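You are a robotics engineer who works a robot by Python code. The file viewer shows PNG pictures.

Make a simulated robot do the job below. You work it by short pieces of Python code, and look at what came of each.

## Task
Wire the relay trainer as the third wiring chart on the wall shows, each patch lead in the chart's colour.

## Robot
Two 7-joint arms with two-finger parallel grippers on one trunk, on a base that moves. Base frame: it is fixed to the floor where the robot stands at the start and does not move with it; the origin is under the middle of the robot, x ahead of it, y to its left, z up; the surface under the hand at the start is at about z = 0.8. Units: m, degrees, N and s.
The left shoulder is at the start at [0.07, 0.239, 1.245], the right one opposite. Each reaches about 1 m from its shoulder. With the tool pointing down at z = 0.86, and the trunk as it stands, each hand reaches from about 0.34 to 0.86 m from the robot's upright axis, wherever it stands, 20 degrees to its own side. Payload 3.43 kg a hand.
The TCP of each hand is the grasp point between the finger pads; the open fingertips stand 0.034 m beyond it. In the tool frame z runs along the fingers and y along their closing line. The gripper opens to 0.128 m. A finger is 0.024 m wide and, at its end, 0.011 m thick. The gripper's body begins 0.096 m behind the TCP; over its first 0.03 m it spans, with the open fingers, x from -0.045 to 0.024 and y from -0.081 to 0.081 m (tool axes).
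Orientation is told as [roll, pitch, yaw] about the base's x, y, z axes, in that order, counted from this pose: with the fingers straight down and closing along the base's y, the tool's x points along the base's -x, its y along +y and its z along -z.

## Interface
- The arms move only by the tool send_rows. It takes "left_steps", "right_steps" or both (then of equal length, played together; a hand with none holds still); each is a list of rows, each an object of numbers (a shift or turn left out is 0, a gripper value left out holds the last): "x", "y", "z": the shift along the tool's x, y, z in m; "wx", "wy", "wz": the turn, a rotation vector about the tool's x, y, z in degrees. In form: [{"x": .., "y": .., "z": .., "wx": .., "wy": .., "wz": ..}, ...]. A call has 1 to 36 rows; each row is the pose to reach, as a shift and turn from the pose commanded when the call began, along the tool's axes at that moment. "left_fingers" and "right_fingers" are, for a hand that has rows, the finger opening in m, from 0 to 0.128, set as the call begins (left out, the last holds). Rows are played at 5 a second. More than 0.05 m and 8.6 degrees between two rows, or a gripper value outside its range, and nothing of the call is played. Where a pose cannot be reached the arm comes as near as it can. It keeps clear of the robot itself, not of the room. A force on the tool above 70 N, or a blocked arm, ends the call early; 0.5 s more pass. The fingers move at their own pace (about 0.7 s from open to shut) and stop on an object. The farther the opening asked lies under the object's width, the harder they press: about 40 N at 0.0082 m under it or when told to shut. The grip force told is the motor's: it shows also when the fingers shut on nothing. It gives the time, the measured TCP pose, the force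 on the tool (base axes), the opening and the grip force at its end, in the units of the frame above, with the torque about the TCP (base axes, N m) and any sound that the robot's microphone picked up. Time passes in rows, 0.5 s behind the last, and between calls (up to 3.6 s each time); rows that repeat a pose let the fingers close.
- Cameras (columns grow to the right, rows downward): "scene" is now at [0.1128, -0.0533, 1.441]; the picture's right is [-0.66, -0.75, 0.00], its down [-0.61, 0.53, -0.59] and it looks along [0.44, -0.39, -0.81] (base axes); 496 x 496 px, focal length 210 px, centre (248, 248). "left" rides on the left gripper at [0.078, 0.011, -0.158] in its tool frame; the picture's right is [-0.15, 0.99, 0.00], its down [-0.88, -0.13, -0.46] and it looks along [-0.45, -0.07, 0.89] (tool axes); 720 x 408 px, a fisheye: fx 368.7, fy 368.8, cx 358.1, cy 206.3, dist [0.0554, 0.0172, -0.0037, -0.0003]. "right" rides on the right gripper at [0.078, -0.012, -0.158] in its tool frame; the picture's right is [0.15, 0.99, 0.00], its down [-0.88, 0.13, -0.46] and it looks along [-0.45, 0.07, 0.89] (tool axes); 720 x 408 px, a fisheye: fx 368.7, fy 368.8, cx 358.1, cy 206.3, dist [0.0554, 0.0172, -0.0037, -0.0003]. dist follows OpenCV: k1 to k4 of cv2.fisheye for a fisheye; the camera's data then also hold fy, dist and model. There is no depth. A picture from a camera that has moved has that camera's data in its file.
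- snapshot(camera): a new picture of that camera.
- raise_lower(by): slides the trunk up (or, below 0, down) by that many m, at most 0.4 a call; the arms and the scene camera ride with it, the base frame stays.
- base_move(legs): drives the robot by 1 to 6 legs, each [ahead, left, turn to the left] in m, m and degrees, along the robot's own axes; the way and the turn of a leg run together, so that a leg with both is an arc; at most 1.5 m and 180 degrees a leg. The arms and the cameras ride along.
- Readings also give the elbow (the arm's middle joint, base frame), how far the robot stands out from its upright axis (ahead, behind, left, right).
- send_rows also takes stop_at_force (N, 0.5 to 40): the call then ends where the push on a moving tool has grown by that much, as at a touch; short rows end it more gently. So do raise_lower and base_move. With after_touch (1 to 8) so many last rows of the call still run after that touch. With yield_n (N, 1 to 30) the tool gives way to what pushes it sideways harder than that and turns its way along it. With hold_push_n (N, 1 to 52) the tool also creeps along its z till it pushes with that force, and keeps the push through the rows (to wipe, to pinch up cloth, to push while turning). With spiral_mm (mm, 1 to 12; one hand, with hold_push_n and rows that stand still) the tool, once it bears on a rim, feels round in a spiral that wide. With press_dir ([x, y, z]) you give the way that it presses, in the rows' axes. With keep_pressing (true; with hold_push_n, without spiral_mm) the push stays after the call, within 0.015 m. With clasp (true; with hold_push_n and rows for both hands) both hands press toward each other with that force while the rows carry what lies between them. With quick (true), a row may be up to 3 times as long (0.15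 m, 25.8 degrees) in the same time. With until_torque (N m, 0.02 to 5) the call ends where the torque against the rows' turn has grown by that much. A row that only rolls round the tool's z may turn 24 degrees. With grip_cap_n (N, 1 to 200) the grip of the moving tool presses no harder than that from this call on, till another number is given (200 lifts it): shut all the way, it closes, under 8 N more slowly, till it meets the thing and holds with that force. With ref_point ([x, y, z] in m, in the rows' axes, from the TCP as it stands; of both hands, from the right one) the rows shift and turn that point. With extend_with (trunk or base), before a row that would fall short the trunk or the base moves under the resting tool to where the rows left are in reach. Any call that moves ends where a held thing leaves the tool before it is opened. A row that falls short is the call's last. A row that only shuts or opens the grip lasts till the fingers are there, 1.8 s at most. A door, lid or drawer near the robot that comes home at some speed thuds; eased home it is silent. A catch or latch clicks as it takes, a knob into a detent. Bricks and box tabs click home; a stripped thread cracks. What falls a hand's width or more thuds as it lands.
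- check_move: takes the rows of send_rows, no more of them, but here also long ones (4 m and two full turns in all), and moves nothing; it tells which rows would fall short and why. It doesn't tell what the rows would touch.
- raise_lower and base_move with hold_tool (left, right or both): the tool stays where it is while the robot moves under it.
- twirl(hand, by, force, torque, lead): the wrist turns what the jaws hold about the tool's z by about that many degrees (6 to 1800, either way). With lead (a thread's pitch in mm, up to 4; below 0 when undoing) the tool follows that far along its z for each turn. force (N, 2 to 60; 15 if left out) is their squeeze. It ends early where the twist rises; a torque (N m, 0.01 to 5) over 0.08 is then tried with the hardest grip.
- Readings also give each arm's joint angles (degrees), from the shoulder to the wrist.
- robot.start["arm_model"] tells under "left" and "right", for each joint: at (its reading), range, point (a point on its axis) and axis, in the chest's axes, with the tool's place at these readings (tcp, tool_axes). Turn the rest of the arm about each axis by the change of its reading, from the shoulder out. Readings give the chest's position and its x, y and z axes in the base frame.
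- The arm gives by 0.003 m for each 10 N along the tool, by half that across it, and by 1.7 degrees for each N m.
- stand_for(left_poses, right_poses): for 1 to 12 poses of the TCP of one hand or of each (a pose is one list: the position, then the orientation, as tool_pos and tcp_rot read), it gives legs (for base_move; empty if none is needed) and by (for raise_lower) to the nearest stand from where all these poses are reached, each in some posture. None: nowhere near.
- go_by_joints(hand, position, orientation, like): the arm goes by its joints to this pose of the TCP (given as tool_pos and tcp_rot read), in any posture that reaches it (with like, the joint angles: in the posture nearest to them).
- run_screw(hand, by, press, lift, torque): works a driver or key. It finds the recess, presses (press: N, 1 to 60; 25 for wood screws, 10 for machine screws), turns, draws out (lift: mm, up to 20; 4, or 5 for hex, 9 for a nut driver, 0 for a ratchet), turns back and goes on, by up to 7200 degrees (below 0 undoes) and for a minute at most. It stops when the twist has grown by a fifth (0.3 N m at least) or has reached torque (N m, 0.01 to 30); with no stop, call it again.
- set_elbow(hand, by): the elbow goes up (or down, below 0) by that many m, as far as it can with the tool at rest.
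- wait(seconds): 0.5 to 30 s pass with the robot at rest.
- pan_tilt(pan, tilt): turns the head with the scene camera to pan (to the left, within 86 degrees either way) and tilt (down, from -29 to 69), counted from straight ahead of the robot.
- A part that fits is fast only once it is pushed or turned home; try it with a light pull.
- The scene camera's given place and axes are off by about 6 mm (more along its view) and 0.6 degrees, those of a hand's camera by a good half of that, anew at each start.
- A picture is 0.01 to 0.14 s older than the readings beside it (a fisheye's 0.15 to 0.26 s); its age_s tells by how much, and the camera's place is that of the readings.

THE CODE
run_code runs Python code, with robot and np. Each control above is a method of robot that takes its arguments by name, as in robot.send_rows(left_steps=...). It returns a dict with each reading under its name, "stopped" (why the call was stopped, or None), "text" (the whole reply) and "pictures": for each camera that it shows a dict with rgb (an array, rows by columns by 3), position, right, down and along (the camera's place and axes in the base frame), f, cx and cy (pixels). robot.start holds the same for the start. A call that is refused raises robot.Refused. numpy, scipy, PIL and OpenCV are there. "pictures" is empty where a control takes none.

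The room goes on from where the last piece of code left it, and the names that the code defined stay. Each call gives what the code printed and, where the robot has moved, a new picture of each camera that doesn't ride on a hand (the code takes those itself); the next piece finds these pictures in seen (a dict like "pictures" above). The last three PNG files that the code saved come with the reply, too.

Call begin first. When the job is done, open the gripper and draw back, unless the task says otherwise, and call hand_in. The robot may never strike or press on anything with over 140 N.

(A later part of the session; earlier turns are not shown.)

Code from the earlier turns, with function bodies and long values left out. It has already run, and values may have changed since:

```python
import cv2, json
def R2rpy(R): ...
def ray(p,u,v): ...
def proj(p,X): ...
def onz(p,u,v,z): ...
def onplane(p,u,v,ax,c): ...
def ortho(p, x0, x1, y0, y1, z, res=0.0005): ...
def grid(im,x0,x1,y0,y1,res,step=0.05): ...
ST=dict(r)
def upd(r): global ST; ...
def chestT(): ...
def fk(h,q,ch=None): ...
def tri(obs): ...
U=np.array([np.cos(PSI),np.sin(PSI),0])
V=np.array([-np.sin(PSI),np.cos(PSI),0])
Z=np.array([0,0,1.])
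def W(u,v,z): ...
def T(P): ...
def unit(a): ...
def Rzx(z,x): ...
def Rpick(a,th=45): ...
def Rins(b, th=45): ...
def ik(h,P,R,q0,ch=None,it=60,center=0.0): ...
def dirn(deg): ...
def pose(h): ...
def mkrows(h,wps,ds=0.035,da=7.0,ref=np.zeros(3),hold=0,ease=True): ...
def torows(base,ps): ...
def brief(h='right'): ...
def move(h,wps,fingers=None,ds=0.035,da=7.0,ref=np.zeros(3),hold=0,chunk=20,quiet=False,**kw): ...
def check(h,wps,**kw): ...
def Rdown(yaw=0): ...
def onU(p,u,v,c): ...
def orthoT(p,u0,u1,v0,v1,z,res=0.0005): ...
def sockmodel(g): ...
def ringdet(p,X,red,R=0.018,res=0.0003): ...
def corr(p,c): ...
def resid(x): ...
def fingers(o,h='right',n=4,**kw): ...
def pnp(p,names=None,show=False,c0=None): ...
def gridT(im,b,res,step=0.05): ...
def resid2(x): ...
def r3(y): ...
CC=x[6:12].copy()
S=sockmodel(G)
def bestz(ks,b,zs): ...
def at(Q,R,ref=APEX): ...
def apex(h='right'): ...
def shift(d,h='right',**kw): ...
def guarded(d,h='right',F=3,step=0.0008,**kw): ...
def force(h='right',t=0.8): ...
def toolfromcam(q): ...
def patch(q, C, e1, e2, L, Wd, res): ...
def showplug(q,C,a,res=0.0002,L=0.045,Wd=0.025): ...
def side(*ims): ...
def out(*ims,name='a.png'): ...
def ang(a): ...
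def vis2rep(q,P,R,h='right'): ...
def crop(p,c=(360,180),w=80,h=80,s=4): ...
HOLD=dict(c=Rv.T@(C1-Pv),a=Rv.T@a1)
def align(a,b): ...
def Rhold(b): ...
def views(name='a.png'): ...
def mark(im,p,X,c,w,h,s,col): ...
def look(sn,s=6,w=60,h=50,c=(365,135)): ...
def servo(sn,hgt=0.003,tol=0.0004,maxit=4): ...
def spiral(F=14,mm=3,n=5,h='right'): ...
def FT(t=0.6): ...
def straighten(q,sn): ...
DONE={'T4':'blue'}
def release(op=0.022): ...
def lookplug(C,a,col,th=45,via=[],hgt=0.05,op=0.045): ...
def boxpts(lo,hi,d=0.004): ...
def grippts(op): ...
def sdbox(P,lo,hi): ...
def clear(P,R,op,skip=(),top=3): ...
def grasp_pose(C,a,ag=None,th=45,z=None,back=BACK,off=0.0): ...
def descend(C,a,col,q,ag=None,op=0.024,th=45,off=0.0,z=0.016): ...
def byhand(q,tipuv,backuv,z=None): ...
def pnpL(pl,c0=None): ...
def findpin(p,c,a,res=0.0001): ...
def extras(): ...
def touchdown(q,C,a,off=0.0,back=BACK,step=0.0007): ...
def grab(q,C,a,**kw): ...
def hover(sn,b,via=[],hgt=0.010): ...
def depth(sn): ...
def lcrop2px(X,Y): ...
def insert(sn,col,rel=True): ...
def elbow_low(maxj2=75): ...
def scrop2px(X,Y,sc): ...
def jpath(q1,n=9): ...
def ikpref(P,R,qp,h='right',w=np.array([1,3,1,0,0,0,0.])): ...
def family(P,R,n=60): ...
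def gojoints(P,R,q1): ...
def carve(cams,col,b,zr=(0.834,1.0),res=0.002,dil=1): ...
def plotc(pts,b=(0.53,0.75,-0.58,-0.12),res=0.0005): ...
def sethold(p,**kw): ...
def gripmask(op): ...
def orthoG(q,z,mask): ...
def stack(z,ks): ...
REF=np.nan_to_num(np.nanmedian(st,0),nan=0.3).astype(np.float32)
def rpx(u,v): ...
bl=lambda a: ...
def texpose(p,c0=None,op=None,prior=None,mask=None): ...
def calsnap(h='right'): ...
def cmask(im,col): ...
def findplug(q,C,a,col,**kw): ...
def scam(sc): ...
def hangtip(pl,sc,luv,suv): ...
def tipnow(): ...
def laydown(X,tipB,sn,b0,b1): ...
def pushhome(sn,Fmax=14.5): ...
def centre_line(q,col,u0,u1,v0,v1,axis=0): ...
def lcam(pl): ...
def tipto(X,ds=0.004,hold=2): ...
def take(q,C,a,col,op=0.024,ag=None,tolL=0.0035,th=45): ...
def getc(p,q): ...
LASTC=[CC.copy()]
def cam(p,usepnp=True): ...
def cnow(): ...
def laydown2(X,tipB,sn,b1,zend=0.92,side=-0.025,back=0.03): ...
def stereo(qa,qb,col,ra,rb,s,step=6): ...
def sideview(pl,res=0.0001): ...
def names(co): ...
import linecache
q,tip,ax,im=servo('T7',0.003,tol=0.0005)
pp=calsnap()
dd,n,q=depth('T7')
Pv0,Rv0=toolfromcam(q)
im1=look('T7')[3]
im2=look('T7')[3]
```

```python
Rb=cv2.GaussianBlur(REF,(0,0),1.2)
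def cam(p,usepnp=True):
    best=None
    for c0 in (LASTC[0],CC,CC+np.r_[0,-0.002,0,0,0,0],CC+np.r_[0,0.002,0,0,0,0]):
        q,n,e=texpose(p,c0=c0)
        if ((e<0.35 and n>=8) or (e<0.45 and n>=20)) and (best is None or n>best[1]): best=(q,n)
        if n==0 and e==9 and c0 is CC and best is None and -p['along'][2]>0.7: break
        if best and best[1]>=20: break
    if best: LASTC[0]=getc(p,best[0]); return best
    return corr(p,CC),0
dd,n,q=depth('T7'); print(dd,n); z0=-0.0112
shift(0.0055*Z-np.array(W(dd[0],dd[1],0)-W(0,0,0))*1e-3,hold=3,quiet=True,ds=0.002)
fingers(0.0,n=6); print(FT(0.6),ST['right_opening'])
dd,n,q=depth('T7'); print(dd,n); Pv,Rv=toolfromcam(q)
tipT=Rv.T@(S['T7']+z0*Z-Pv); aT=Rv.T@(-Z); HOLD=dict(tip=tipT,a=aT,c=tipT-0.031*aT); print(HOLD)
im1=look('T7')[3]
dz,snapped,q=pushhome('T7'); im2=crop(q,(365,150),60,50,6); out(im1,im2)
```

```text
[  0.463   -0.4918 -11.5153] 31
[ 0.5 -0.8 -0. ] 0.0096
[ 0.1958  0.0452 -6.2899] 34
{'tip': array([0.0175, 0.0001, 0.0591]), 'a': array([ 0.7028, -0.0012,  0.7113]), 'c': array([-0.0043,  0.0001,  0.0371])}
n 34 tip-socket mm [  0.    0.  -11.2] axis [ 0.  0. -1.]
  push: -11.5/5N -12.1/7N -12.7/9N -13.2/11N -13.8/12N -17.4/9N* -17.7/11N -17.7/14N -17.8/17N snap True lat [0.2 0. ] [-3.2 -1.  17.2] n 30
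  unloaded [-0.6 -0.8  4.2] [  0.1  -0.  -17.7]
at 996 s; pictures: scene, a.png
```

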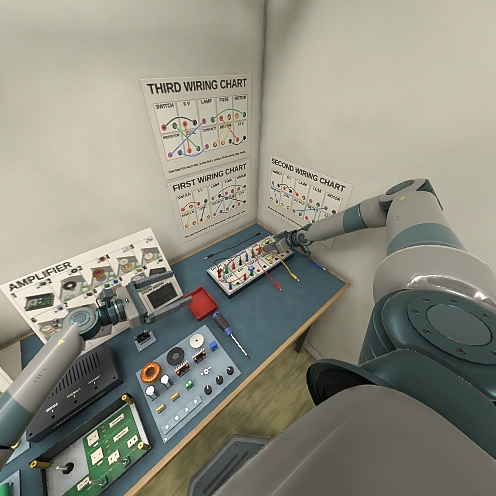

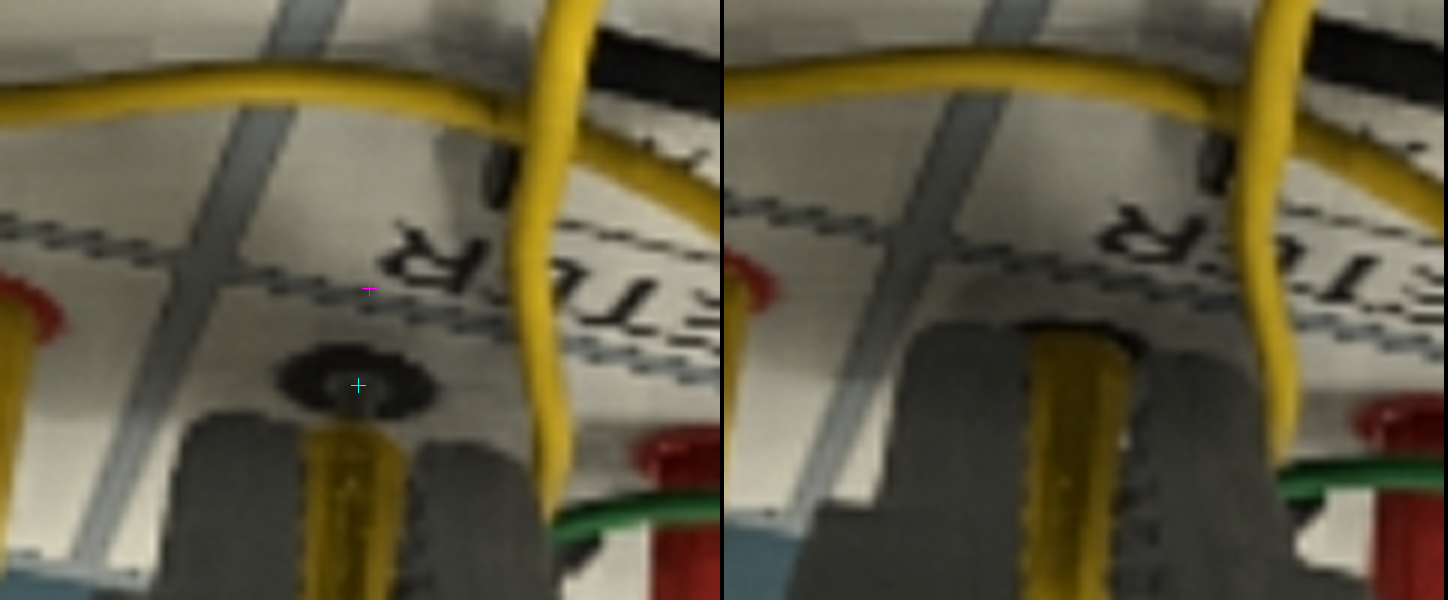

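```python
DONE['T7']='yellow'; release()
P,R=pose('right'); move('right',[(W(0.53,-0.41,1.0),Rins(dirn(5),65)),(W(0.50,-0.39,0.97),Rins(dirn(0),85))],ds=0.02,hold=3)
p,pl,sc=views()
```

```text
>> ['right hand out of reach, approached as far as the arm can: row 6 (row 6: joint 3, 5 at its end (1 is at the shoulder); short by 0.008 m and 0.0 degrees)']
  !! stopped None err 0.0362 0.4
right tcp [ 0.5924 -0.4395  0.9122] z [ 0.7  0.1 -0.7] x [-0.7  -0.09 -0.71] F [-0.4, -0.1, 0.5] op 0.022 0.0 q [ 104   79 -149   92  151    2  -57] elb [ 0.18 -0.47  1.32] stop None
  >> ['right hand out of reach, approached as far as the arm can: row 1 (row 1: joint 3, 5 at its end (1 is at the shoulder); short by 0.018 m and 3.0 degrees)']
  !! stopped None err 0.1194 40.9
right tcp [ 0.5921 -0.4396  0.9123] z [ 0.7   0.11 -0.7 ] x [-0.7  -0.09 -0.71] F [-0.2, 0.5, -0.6] op 0.022 0.1 q [ 104   80 -149   92  151    2  -57] elb [ 0.18 -0.47  1.32] stop None
at 1001 s; pictures: scene, a.png
```

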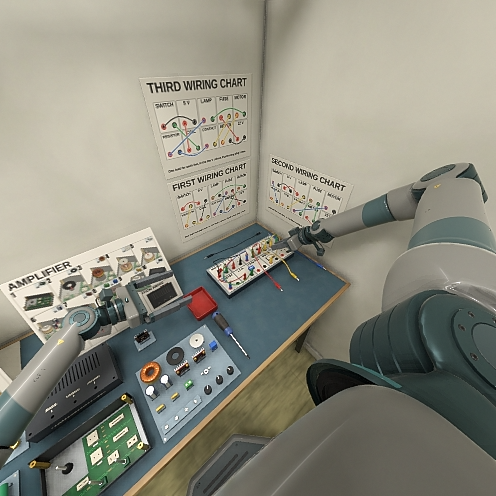

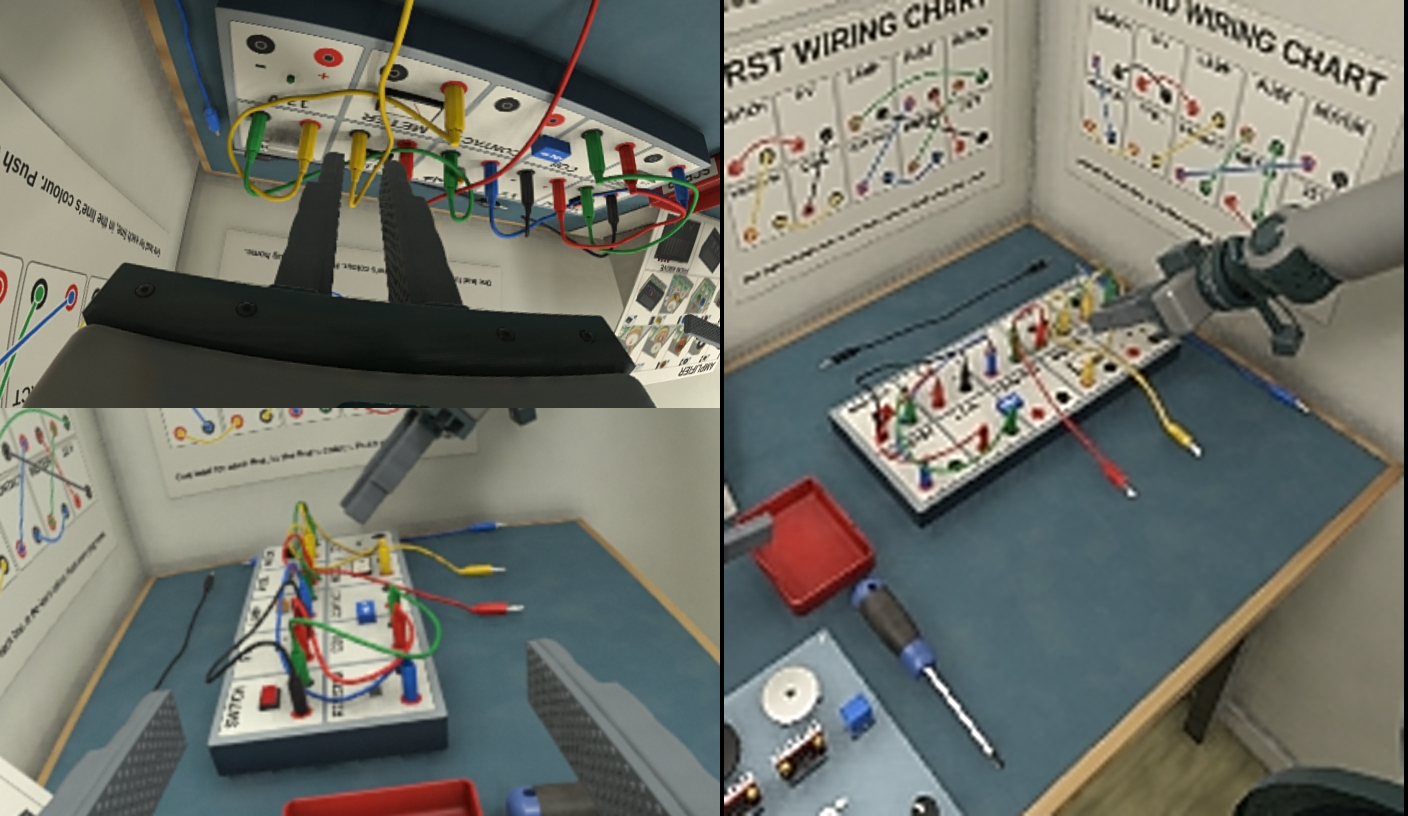

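```python
print([ (j['range']) for j in robot.start['arm_model']['right']['joints']] if 'joints' in robot.start['arm_model']['right'] else robot.start['arm_model']['right'])
P,R=pose('right')
for nm,t in dict(up=(P+0.03*Z,R),tilt=(P,Rins(dirn(8),55)),fwd=(P+0.02*U+0.02*Z,R),yawL=(P+0.02*Z,Rins(dirn(18),47)),yawR=(P+0.02*Z,Rins(dirn(-2),47)),left=(P+0.03*V+0.02*Z,R)).items():
    print(nm,check('right',t,ds=0.005,da=2)[:200])
```

```text
{'at': [-6.24, 134.77, -17.11, 131.11, 116.61, -45.85, 25.63], 'range': [[-66.0, 170.0], [-23.0, 147.0], [-147.0, 147.0], [2.0, 144.0], [-164.0, 164.0], [-115.0, 115.0], [-172.0, 172.0]], 'point': [[0.0657, -0.161, 0.0009], [0.0657, -0.2371, 0.001], [0.0752, -0.3282, 0.0912], [0.1277, -0.5475, 0.2916], [0.2196, -0.536, 0.2275], [0.3685, -0.4652, 0.0688], [0.3688, -0.4653, 0.0138]], 'axis': [[0.0, -1.0, 0.0019], [-0.9945, 0.0002, 0.1052], [0.0741, -0.7086, 0.7017], [0.364, 0.6743, 0.6425], [0.6508, 0.3094, -0.6933], [0.4327, -0.9015, 0.0039], [0.0056, -0.0016, -1.0]], 'slides': [False, False, False, False, False, False, False], 'tcp': [0.3699, -0.4656, -0.1672], 'tool_axes': [[-1.0, -0.0001, -0.0056], [-0.0001, 1.0, -0.0016], [0.0056, -0.0016, -1.0]]}
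up right hand would fall short: row 2, 3, 4, 5, 6, 7 (row 2: joint 3, 5 at its end (1 is at the shoulder); short by 0.006 m and 0.0 degrees; another posture of the arm reaches the last pose; with extend_
tilt right hand would fall short: row 2, 3, 4, 5, 6 (row 2: joint 3, 5 at its end (1 is at the shoulder); short by 0.002 m and 3.0 degrees; another posture of the arm reaches the last pose; with extend_wit
fwd right hand would fall short: row 4 (row 4: joint 3, 5 at its end (1 is at the shoulder); short by 0.006 m and 1.0 degrees; another posture of the arm reaches the last pose; with extend_with the robot 
yawL every row is in reach
yawR right hand would fall short: row 1, 2, 3, 4, 5, 6 (row 1: joint 3, 5 at its end (1 is at the shoulder); short by 0.003 m and 1.0 degrees; another posture of the arm reaches the last pose; with extend_
left right hand would fall short: row 3, 4, 5, 6, 7, 8 (row 3: joint 3, 5 at its end (1 is at the shoulder); short by 0.006 m and 1.0 degrees; another posture of the arm reaches the last pose; with extend_
at 1001 s; pictures: scene
```

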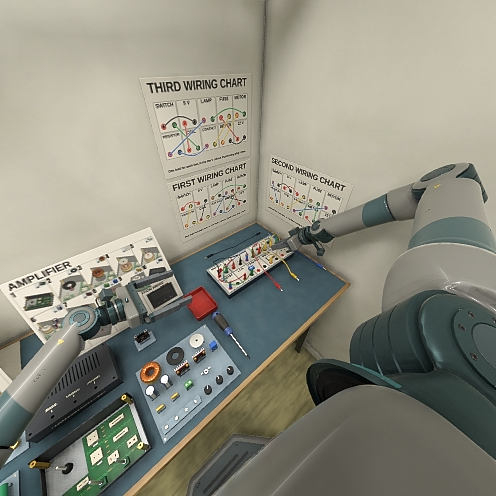

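```python
tgt=(W(0.53,-0.41,1.04),Rins(dirn(8),60))
q1,e,m=ik('right',*tgt,[78,85,-90,105,92,-48,0]); print(q1.round(0),e,m); jpath(q1)
```

```text
[ 77.  94. -91. 109.  81. -47.  10.] 7.159156576921083e-05 34.89264908679873
0.0 tcp [ 0.59 -0.44  0.92] z [ 0.71  0.1  -0.7 ] elb [ 0.18 -0.47  1.32]
0.12 tcp [ 0.59 -0.4   0.93] z [ 0.69  0.22 -0.69] elb [ 0.17 -0.48  1.32]
0.25 tcp [ 0.58 -0.37  0.94] z [ 0.65  0.3  -0.69] elb [ 0.16 -0.48  1.31]
0.38 tcp [ 0.57 -0.36  0.96] z [ 0.61  0.35 -0.71] elb [ 0.15 -0.48  1.31]
0.5 tcp [ 0.56 -0.35  0.97] z [ 0.57  0.37 -0.73] elb [ 0.14 -0.48  1.31]
0.62 tcp [ 0.55 -0.35  0.98] z [ 0.54  0.35 -0.77] elb [ 0.13 -0.48  1.31]
0.75 tcp [ 0.54 -0.36  1.  ] z [ 0.51  0.29 -0.81] elb [ 0.11 -0.48  1.31]
0.88 tcp [ 0.54 -0.38  1.02] z [ 0.5   0.19 -0.85] elb [ 0.1  -0.48  1.32]
1.0 tcp [ 0.53 -0.41  1.04] z [ 0.5   0.07 -0.87] elb [ 0.09 -0.48  1.32]
at 1001 s; pictures: none, as the robot has not moved
```

```python
t=(P+0.025*Z,Rins(dirn(21),47)); print(check('right',t,ds=0.005,da=2))
ok=move('right',t,ds=0.005,da=2,hold=2)
q1,e,m=ik('right',*tgt,[78,85,-90,105,92,-48,0]); jpath(q1)
```

```text
every row is in reach
right tcp [ 0.5915 -0.4402  0.9373] z [ 0.64  0.24 -0.73] x [-0.68 -0.26 -0.68] F [-0.1, 0.1, -0.3] op 0.022 0.2 q [ 103   82 -141   87  146  -16  -64] elb [ 0.17 -0.47  1.32] stop None
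0.0 tcp [ 0.59 -0.44  0.94] z [ 0.64  0.24 -0.73] elb [ 0.17 -0.48  1.32]
0.12 tcp [ 0.58 -0.41  0.95] z [ 0.61  0.3  -0.73] elb [ 0.16 -0.48  1.31]
0.25 tcp [ 0.57 -0.39  0.96] z [ 0.57  0.34 -0.74] elb [ 0.15 -0.48  1.31]
0.38 tcp [ 0.56 -0.38  0.97] z [ 0.54  0.35 -0.76] elb [ 0.14 -0.48  1.31]
0.5 tcp [ 0.55 -0.37  0.98] z [ 0.51  0.34 -0.79] elb [ 0.13 -0.48  1.31]
0.62 tcp [ 0.55 -0.37  0.99] z [ 0.49  0.31 -0.81] elb [ 0.12 -0.48  1.31]
0.75 tcp [ 0.54 -0.38  1.  ] z [ 0.48  0.25 -0.84] elb [ 0.11 -0.48  1.31]
0.88 tcp [ 0.53 -0.39  1.02] z [ 0.48  0.17 -0.86] elb [ 0.1  -0.48  1.32]
1.0 tcp [ 0.53 -0.41  1.04] z [ 0.5   0.07 -0.87] elb [ 0.09 -0.48  1.32]
at 1003 s; pictures: scene
```

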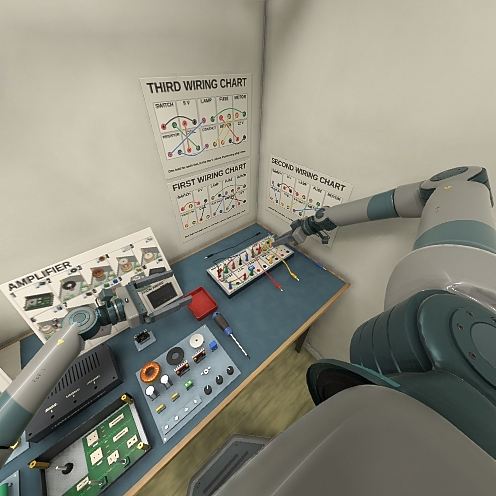

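```python
gojoints(*tgt,q1)
t=(W(0.52,-0.39,0.96),Rzx(-Z,dirn(185))); c=check('right',t); print(c)
if c=='every row is in reach': move('right',t,ds=0.02,hold=3)
p,pl,sc=views()
```

```text
right tcp [ 0.5302 -0.4099  1.0387] z [ 0.49  0.07 -0.87] x [-0.86 -0.12 -0.5 ] F [-0.4, 0.4, -0.4] op 0.022 0.3 q [ 82  94 -95 110  80 -48  11] elb [ 0.09 -0.48  1.32] stop None
[]
every row is in reach
right tcp [ 0.5202 -0.3905  0.9617] z [ 0.  0. -1.] x [-1.   -0.09 -0.  ] F [1.1, -0.1, 0.5] op 0.022 0.1 q [ 79  78 -96  97  85 -73  15] elb [ 0.2  -0.46  1.3 ] stop None
at 1009 s; pictures: scene, a.png
```

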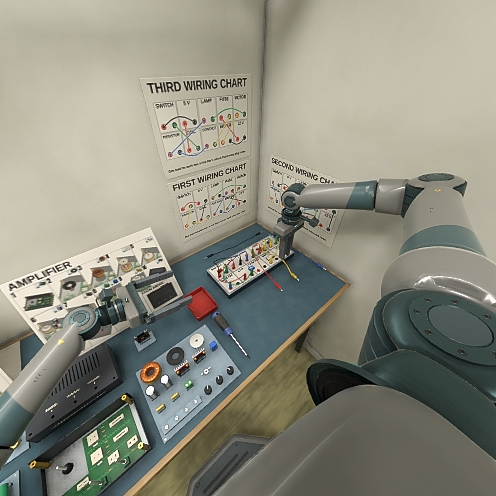

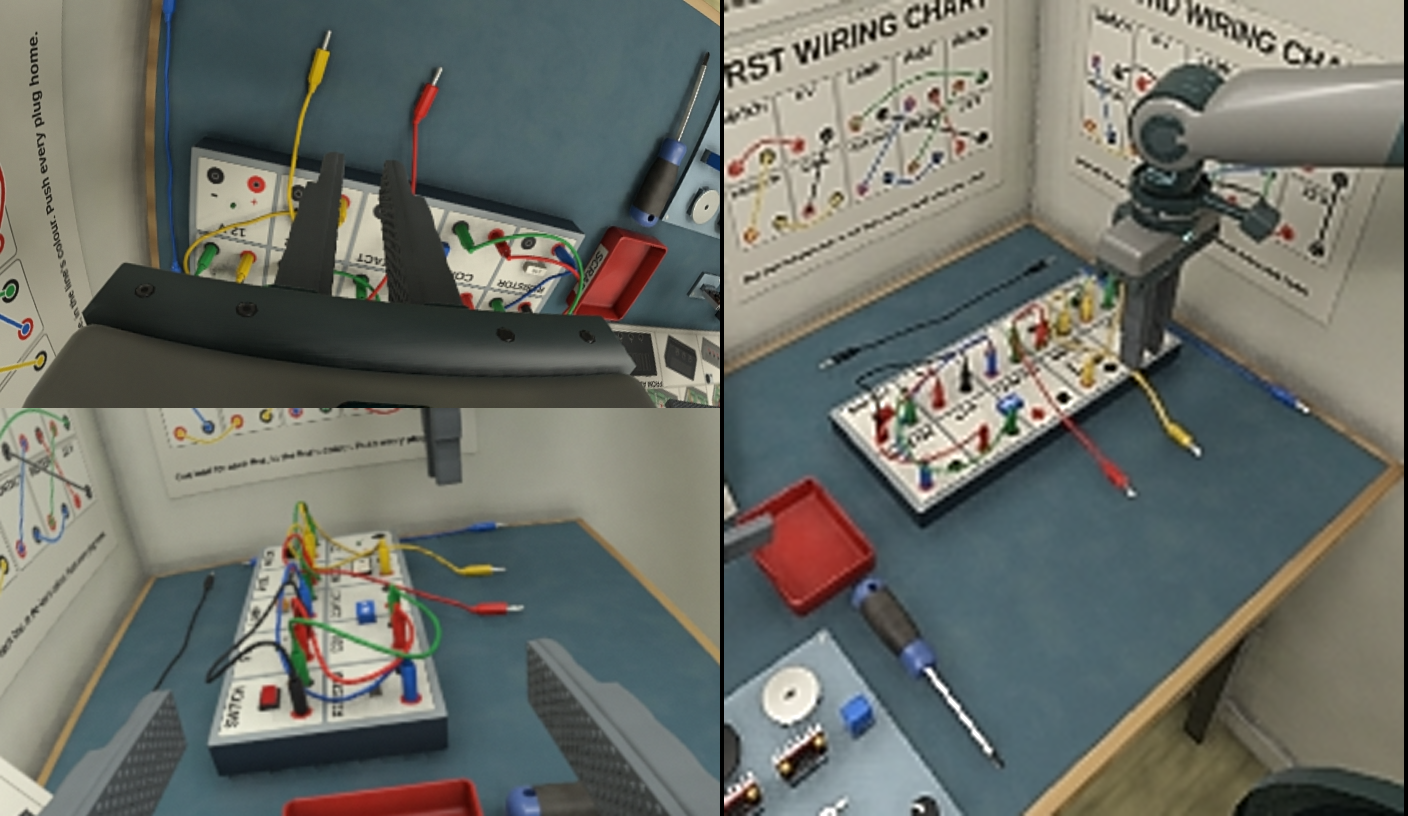

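```python
q,n=cam(p); print(n)
Cr,ar=byhand(q,(440,66),(417,122)); Cr,ar,ir=findplug(q,Cr,ar,'red'); print(T(Cr),ang(ar),ir)
Cy,ay=byhand(q,(328,30),(312,93)); Cy,ay,iy=findplug(q,Cy,ay,'yellow'); print(T(Cy),ang(ay),iy)
for th in (45,42,39):
    print(th,clear(*grasp_pose(Cr,ar,th=th),0.024),clear(*grasp_pose(Cy,ay,th=th),0.024))
out(showplug(q,Cr,ar),showplug(q,Cy,ay))
```

```text
27
len 0.053
[ 0.4874 -0.3411  0.8035] 171.45700130119343 (np.float64(0.029787019991050875), np.float64(0.012227685598043629))
len 0.0553
[ 0.4806 -0.4372  0.8035] 175.03663077535978 (np.float64(0.030371265974528973), np.float64(0.011624550446593619))
45 [(5.0, 'body', 'B6'), (14.9, 'body', 'relay'), (16.1, 'body', 'B3')] [(7.2, 'body', 'B6'), (23.9, 'body', 'meter'), (24.7, 'finger', 'B6')]
42 [(6.3, 'body', 'B6'), (17.0, 'body', 'B3'), (20.9, 'body', 'relay')] [(8.5, 'body', 'B6'), (28.7, 'finger', 'B6'), (29.9, 'body', 'meter')]
39 [(8.7, 'body', 'B6'), (18.2, 'body', 'B3'), (26.6, 'body', 'relay')] [(10.2, 'body', 'B6'), (33.2, 'finger', 'B6'), (35.8, 'body', 'meter')]
at 1009 s; pictures: a.png
```

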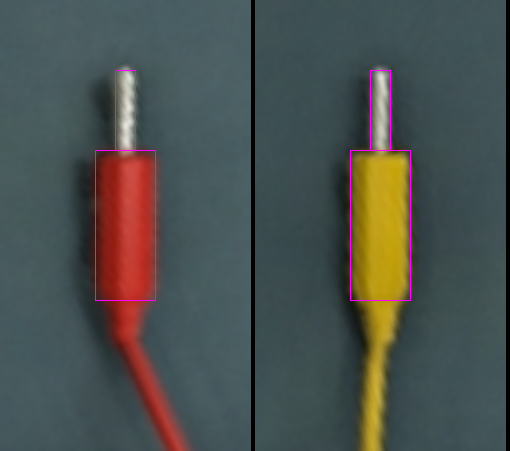

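```python
res=lookplug(Cr,ar,'red',th=39)
q,Cr,ar,info=res
print(clear(*grasp_pose(Cr,ar,th=39),0.024))
out(q['rgb'],showplug(q,Cr,ar))
```

```text
right tcp [ 0.5196 -0.3474  0.8879] z [-0.62  0.09 -0.78] x [-0.77  0.12  0.63] F [0.5, -0.5, -0.3] op 0.0445 0.1 q [  72   51 -102   58  104 -100   14] elb [ 0.36 -0.37  1.23] stop None
look 0 [ 0.4882 -0.3414  0.8035] 171.5 [0.0301 0.0115] out 0.632
[(8.9, 'body', 'B6'), (18.6, 'body', 'B3'), (26.6, 'body', 'relay')]
at 1011 s; pictures: scene, a.png
```

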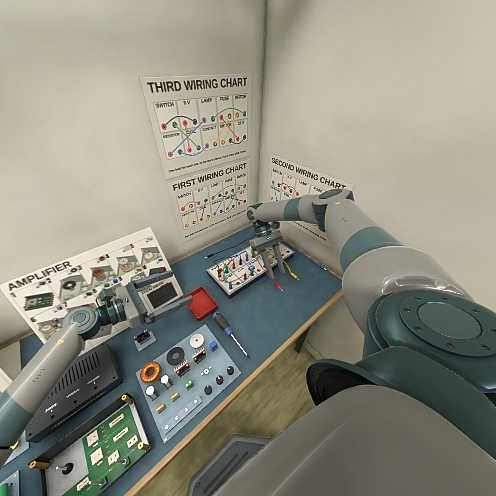

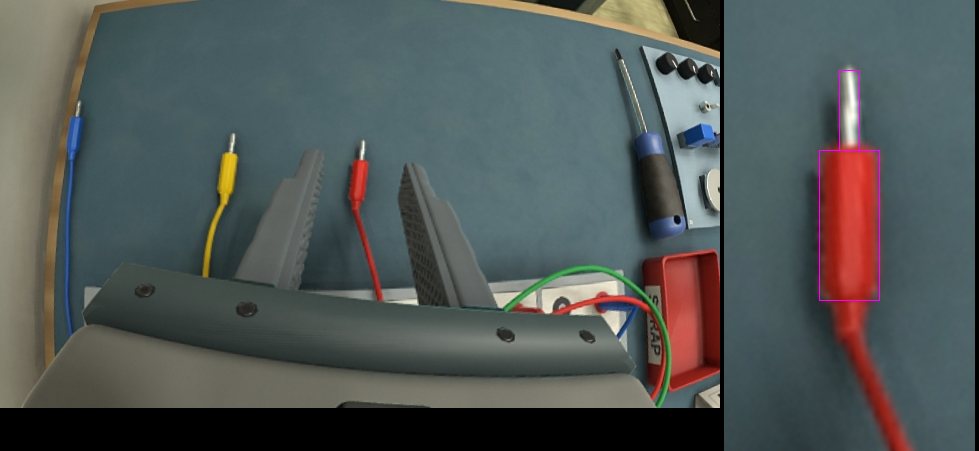

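```python
good,ims,last=take(q,Cr,ar,'red',th=39); print(good); out(*ims)
```

```text
relook 0 [ 0.4881 -0.3409  0.8035] 171.2 [0.0301 0.011 ] apex-want mm [-1.4  0.9  6.9]
  guarded: ["stopped in row 18 (right hand): the force on the tool changed by as much as was asked; the commanded pose now lies on the row's line, as far along as the tool got"] moved [-0.0011 -0.0028 -0.0105] F [-0.6, 0.9, 2.2]
  touch: n 0 apex vis [ 0.4957 -0.3412  0.8005] rep [ 0.4945 -0.3424  0.8   ]
  hold: pin 19.4..34.4 y 0.5 c [-0.0024  0.      0.0382] a [ 0.7749 -0.      0.632 ] op 0.0097
True
at 1021 s; pictures: scene, a.png
```

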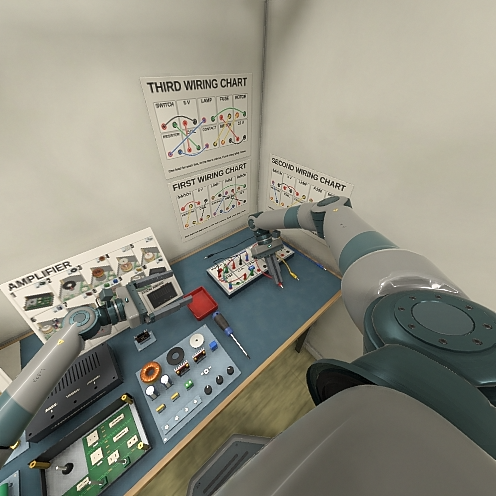

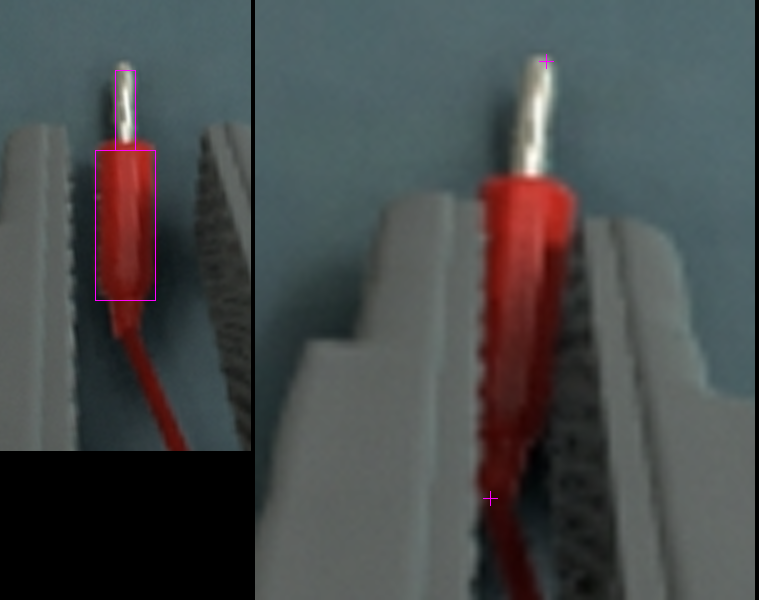

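```python
C0=cnow(); Ru=Rzx(-Z,dirn(178))
ws=[at(W(0.505,-0.345,0.87),pose('right')[1],HOLD['c']),at(W(0.52,-0.36,0.905),Ru,HOLD['c'])]
print(check('right',ws,ref=HOLD['c']))
move('right',ws,ds=0.012,da=5,ref=HOLD['c'],hold=2)
p,pl,sc=views()
print(ST['chest position'],ST['chest axes'],ST['trunk travel left (down, up)'])
```

```text
every row is in reach
right tcp [ 0.5166 -0.3593  0.9428] z [ 0.    0.01 -1.  ] x [-1.    0.04 -0.  ] F [0.3, -0.9, 0.3] op 0.0096 40.2 q [ 75  77 -95 100  83 -71  27] elb [ 0.21 -0.46  1.29] stop None
[0.0431, 0.1787, 1.3274] [[0.992, -0.1262, -0.0037], [0.1262, 0.992, 0.0018], [0.0034, -0.0023, 1.0]] [-0.805, 0.135]
at 1024 s; pictures: scene, a.png
```

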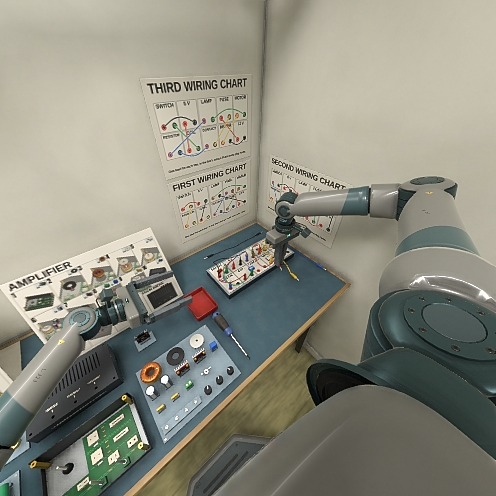

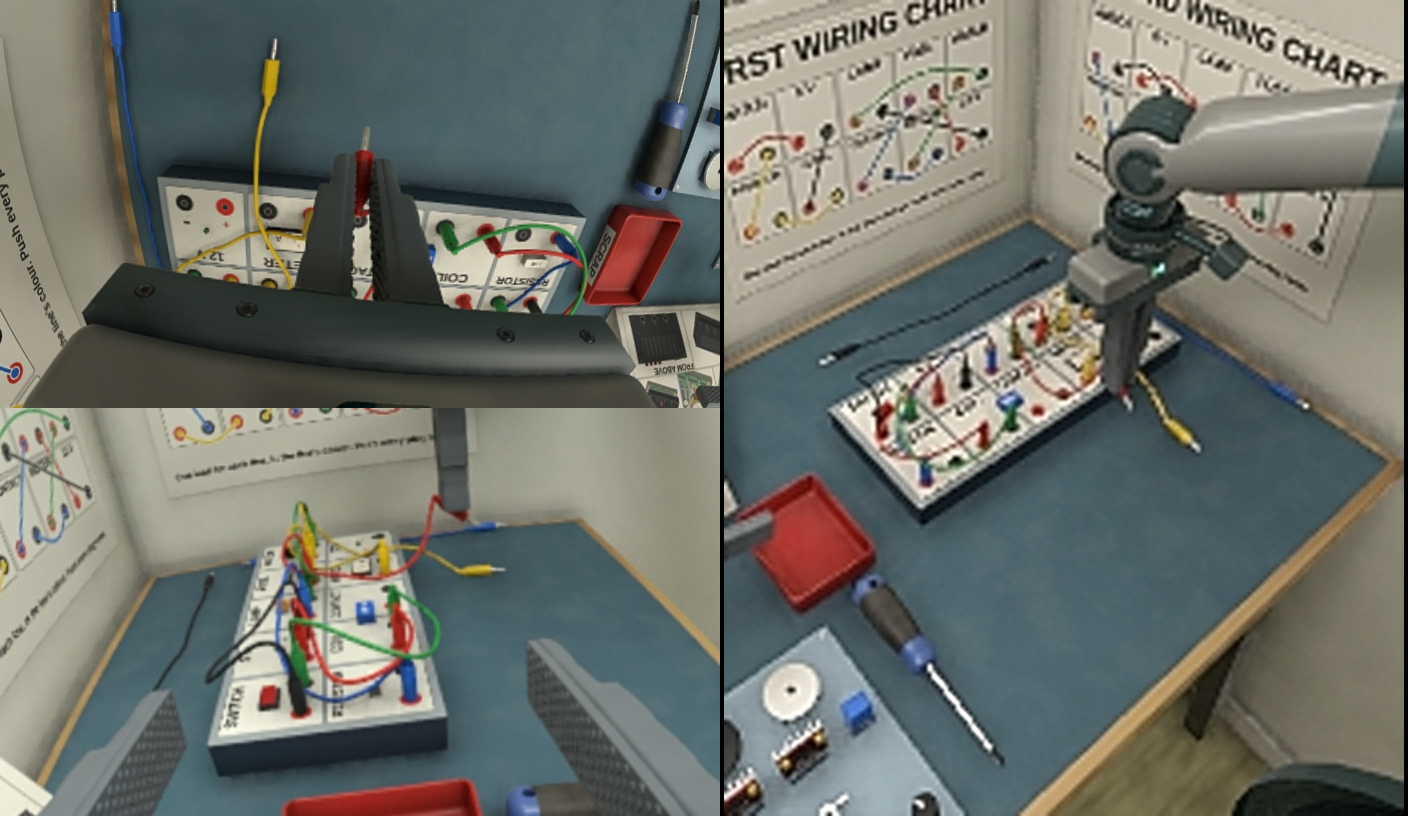

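```python
def simq(ws,dz=0.0,ref=np.zeros(3),q0=None):
    Rc,pc=chestT(); ch=(Rc,pc+dz*Z); q=np.array(ST['right_joint angles'] if q0 is None else q0,float); o=[]
    P,R=pose('right'); q,e,m=ik('right',P,R,q,ch)
    rows=mkrows('right',ws,0.02,5,ref)
    for P,R in rows:
        q,e,m=ik('right',P,R,q,ch); o.append(q)
    o=np.array(o); print('dz',dz,'end',q.round(0),'min|j6|',np.abs(o[:,5]).min().round(0),'e',round(e,4),'elb',T(fk('right',q,ch)[2][3]).round(2)); return q
for b in (0,10):
    Rh=Rhold(dirn(b))
    ws=[at(W(0.56,-0.40,0.99),Rins(dirn(b),60),HOLD['c']),at(S['B8']+0.06*Z-0.02*U,Rh,HOLD['tip']),at(S['B8']-0.016*Z,Rh,HOLD['tip'])]
    for dz in (0,-0.08,-0.15): simq(ws,dz,HOLD['c'])
    print(clear(*ws[-1],0.022,skip=('trainer',)))
```

```text
dz 0 end [  76.   81. -128.   90.  -60.  -15.  155.] min|j6| 8.0 e 0.0 elb [ 0.17 -0.47  1.29]
dz -0.08 end [  92.   90. -130.   98.    7.   -8.   82.] min|j6| 8.0 e 0.0001 elb [ 0.11 -0.48  1.23]
dz -0.15 end [  84.   96. -110.  104.   57.  -15.   32.] min|j6| 15.0 e 0.0001 elb [ 0.07 -0.48  1.17]
[(22.7, 'finger', 'meter'), (48.1, 'finger', 'B6'), (56.3, 'body', 'sidewall')]
dz 0 end [ 122.  100. -147.   95.  164.   -4.  -90.] min|j6| 4.0 e 0.3417 elb [ 0.05 -0.48  1.27]
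dz -0.08 end [  91.   90. -129.   91.  164.   -6.  -83.] min|j6| 6.0 e 0.0159 elb [ 0.11 -0.48  1.23]
dz -0.15 end [  85.   96. -111.   97.  112.  -15.  -30.] min|j6| 15.0 e 0.0001 elb [ 0.07 -0.48  1.17]
[(25.1, 'finger', 'meter'), (32.6, 'body', 'sidewall'), (47.9, 'finger', 'B6')]
at 1024 s; pictures: none, as the robot has not moved
```

```python
LOBS2=(W(0.62,0.04,1.01),Rpick(-V,74))
move('left',LOBS2,ds=0.02)
move('right',at(W(0.535,-0.37,0.955),Rins(dirn(2),75),HOLD['c']),ds=0.012,da=5,ref=HOLD['c'],hold=2)
r=upd(robot.raise_lower(by=-0.15,hold_tool='both')); print(extras()); brief(); brief('left'); print(ST['stands out'],ST['chest position'])
p,pl,sc=views()
```

```text
left tcp [0.618  0.0409 1.0104] z [ 0.01 -0.96 -0.28] x [ 0.   -0.28  0.96] F [0.2, 0.1, -0.3] op 0.1279 0.1 q [ 50  19 -65  86 -72  39 -60] elb [0.41 0.54 1.07] stop None
right tcp [ 0.5227 -0.3709  0.9917] z [ 0.26  0.   -0.97] x [-0.97 -0.03 -0.26] F [-0.1, 0.1, -0.6] op 0.0096 40.4 q [ 76  85 -92 110  76 -62  26] elb [ 0.15 -0.48  1.31] stop None
[]
right tcp [ 0.5226 -0.3714  0.9916] z [ 0.26  0.   -0.97] x [-0.97 -0.03 -0.26] F [-0.8, -0.5, 0.6] op 0.0096 40.2 q [ 90  87 -82 111  87 -83  23] elb [ 0.14 -0.48  1.18] stop None
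left tcp [0.6184 0.0408 1.0106] z [ 0.   -0.96 -0.27] x [ 0.   -0.27  0.96] F [-0.2, -0.5, -0.1] op 0.1279 0.0 q [ 64  22 -66  97 -75  38 -38] elb [0.46 0.56 1.  ] stop None
[0.686, 0.299, 0.451, 0.737] [0.042, 0.178, 1.1762]
at 1030 s; pictures: scene, a.png
```

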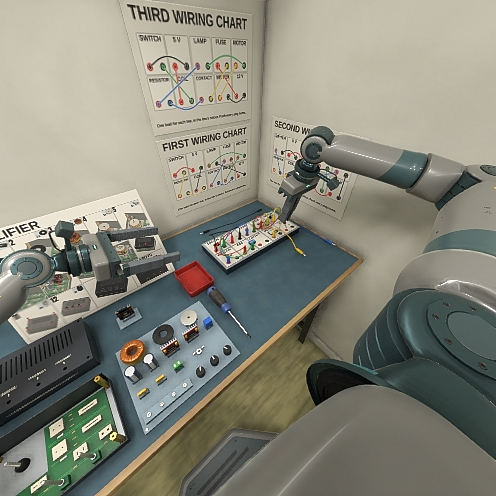

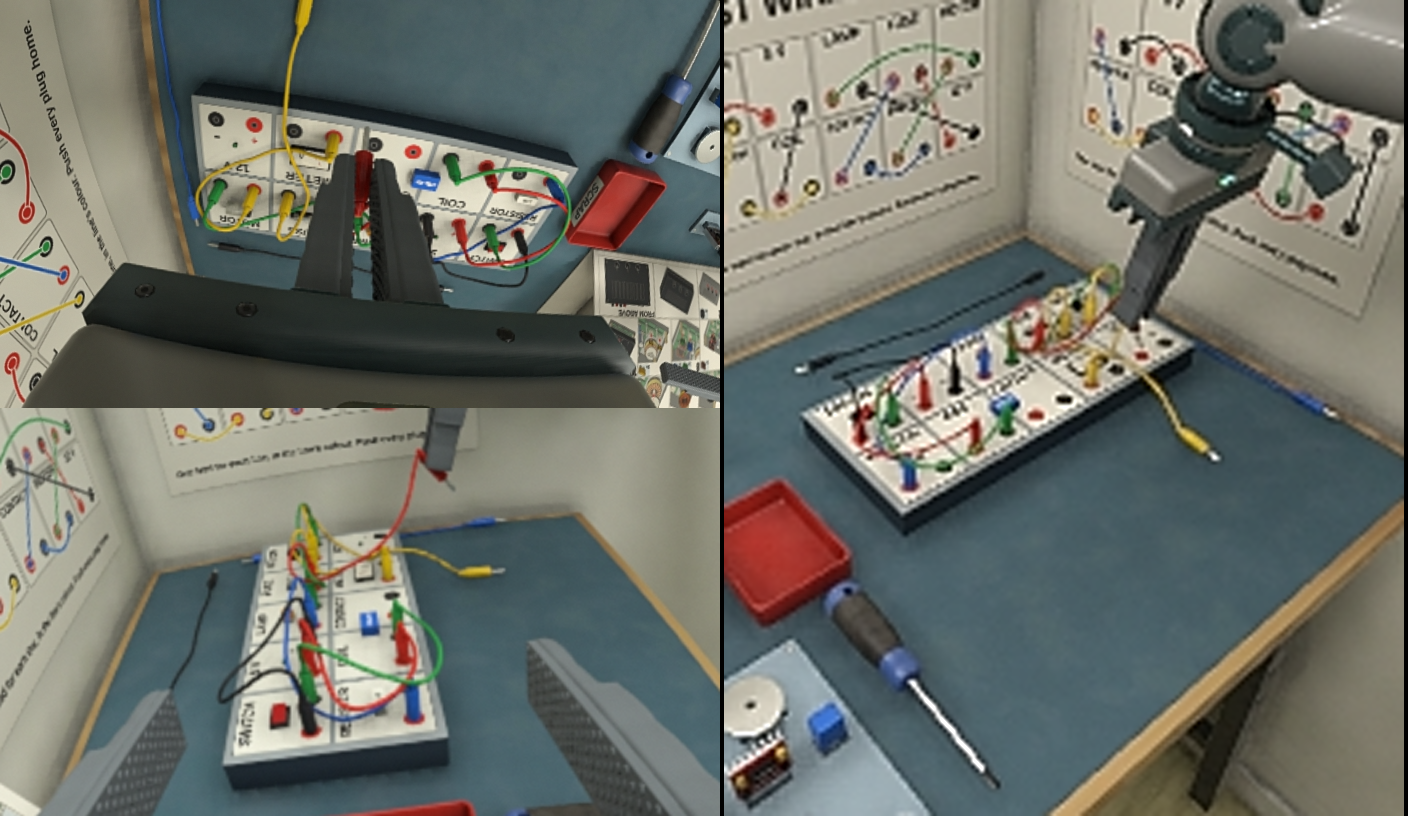

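```python
move('right',[at(W(0.56,-0.375,0.98),Rins(dirn(3),70),HOLD['c']),at(W(0.575,-0.42,0.98),Rins(dirn(3),62),HOLD['c'])],ds=0.008,da=3,ref=HOLD['c'],hold=3)
p,pl,sc=views()
out(crop(p,(380,210),120,80,4),crop(pl,(335,85),70,80,4),name='b.png')
```

```text
right tcp [ 0.5558 -0.4198  1.0128] z [ 0.47  0.02 -0.88] x [-0.88 -0.05 -0.47] F [-0.2, -0.5, -0.7] op 0.0096 40.2 q [ 88  91 -81 106  86 -70  13] elb [ 0.11 -0.48  1.18] stop None
at 1033 s; pictures: scene, a.png, b.png
```

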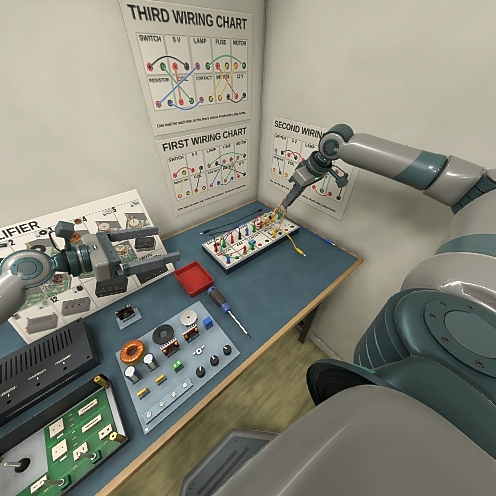

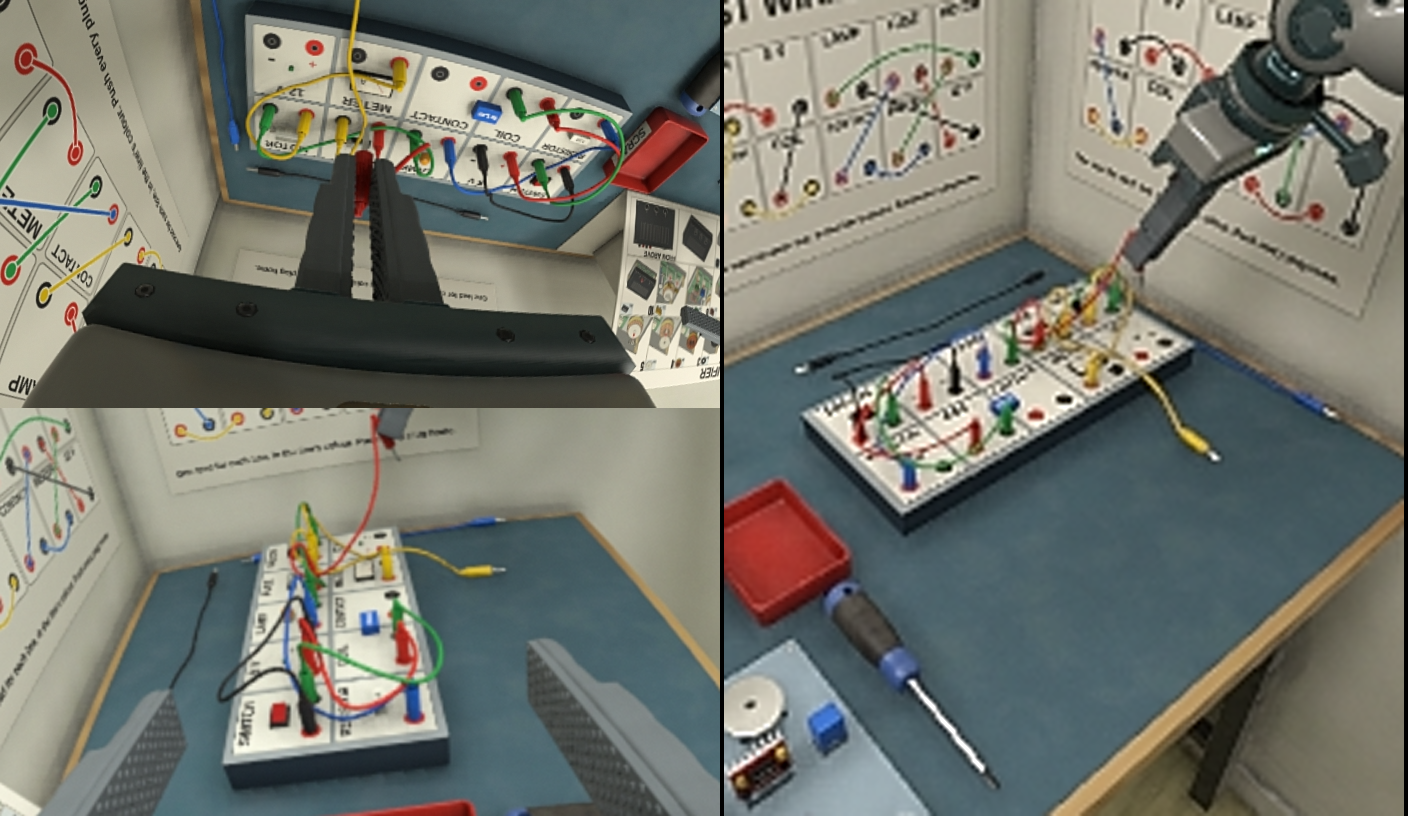

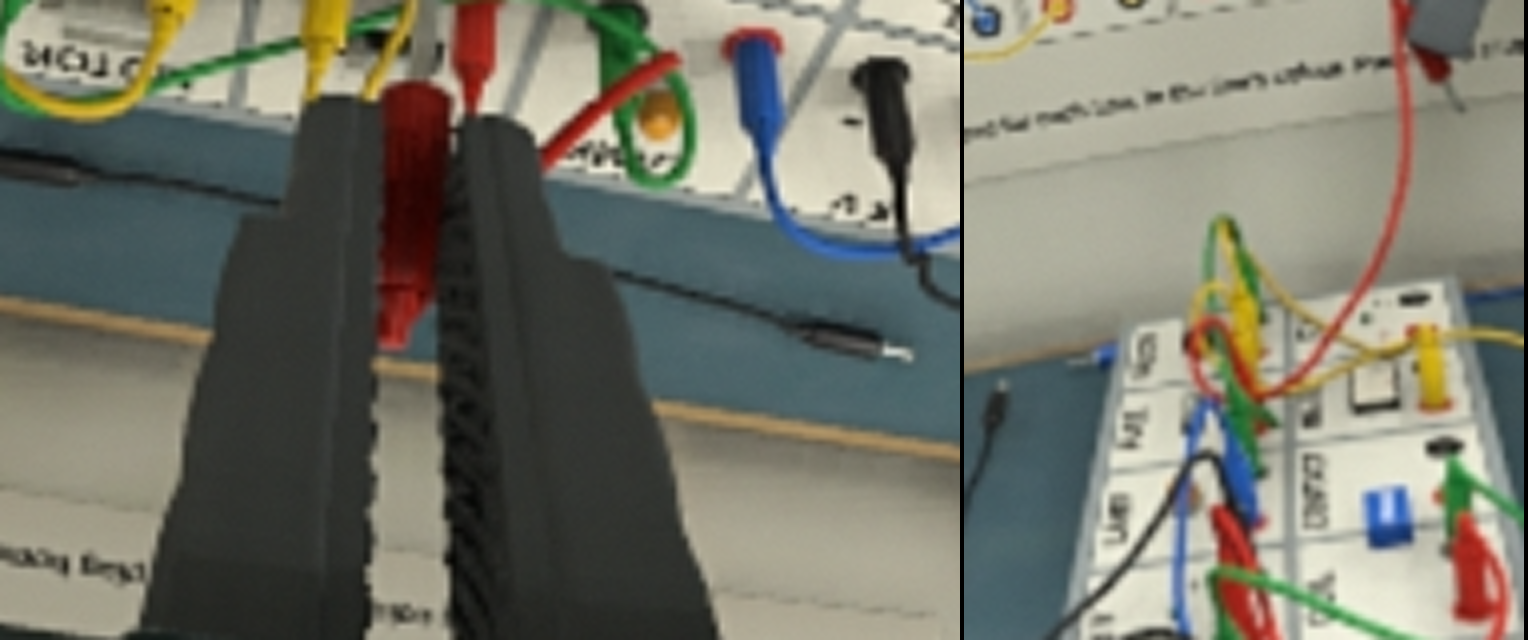

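```python
f0=FT(0.8); Rh=Rhold(dirn(4)); s=S['B8']
ws=[at(W(0.595,-0.45,0.945),Rins(dirn(4),50),HOLD['c']),at(s+0.05*Z+0.003*U,Rh,HOLD['tip'])]
print(check('right',ws+[at(s-0.016*Z,Rh,HOLD['tip']),at(s+0.06*Z-0.07*U,Rh,HOLD['tip'])],ref=HOLD['c']))
move('right',ws[:1],ds=0.008,da=3,ref=HOLD['c'],hold=2); print(f0,FT(0.8))
move('right',ws[1:],ds=0.008,da=3,ref=HOLD['c'],hold=2); print(FT(0.8))
p,pl,sc=views()
```

```text
every row is in reach
right tcp [ 0.5688 -0.4527  0.9724] z [ 0.65  0.05 -0.76] x [-0.76 -0.05 -0.65] F [0.1, 0.0, -0.4] op 0.0096 40.4 q [ 83  96 -87 105  85 -46   7] elb [ 0.08 -0.48  1.18] stop None
[ 0.1  0.1 -0.2] [ 0.2 -0.3 -0.1]
right tcp [ 0.5597 -0.4718  0.9366] z [ 0.77  0.06 -0.64] x [-0.63 -0.04 -0.77] F [0.5, 0.6, -0.7] op 0.0096 40.2 q [ 79  99 -94 105  86 -25   3] elb [ 0.05 -0.48  1.18] stop None
[-0.  -0.3 -0.3]
at 1039 s; pictures: scene, a.png
```

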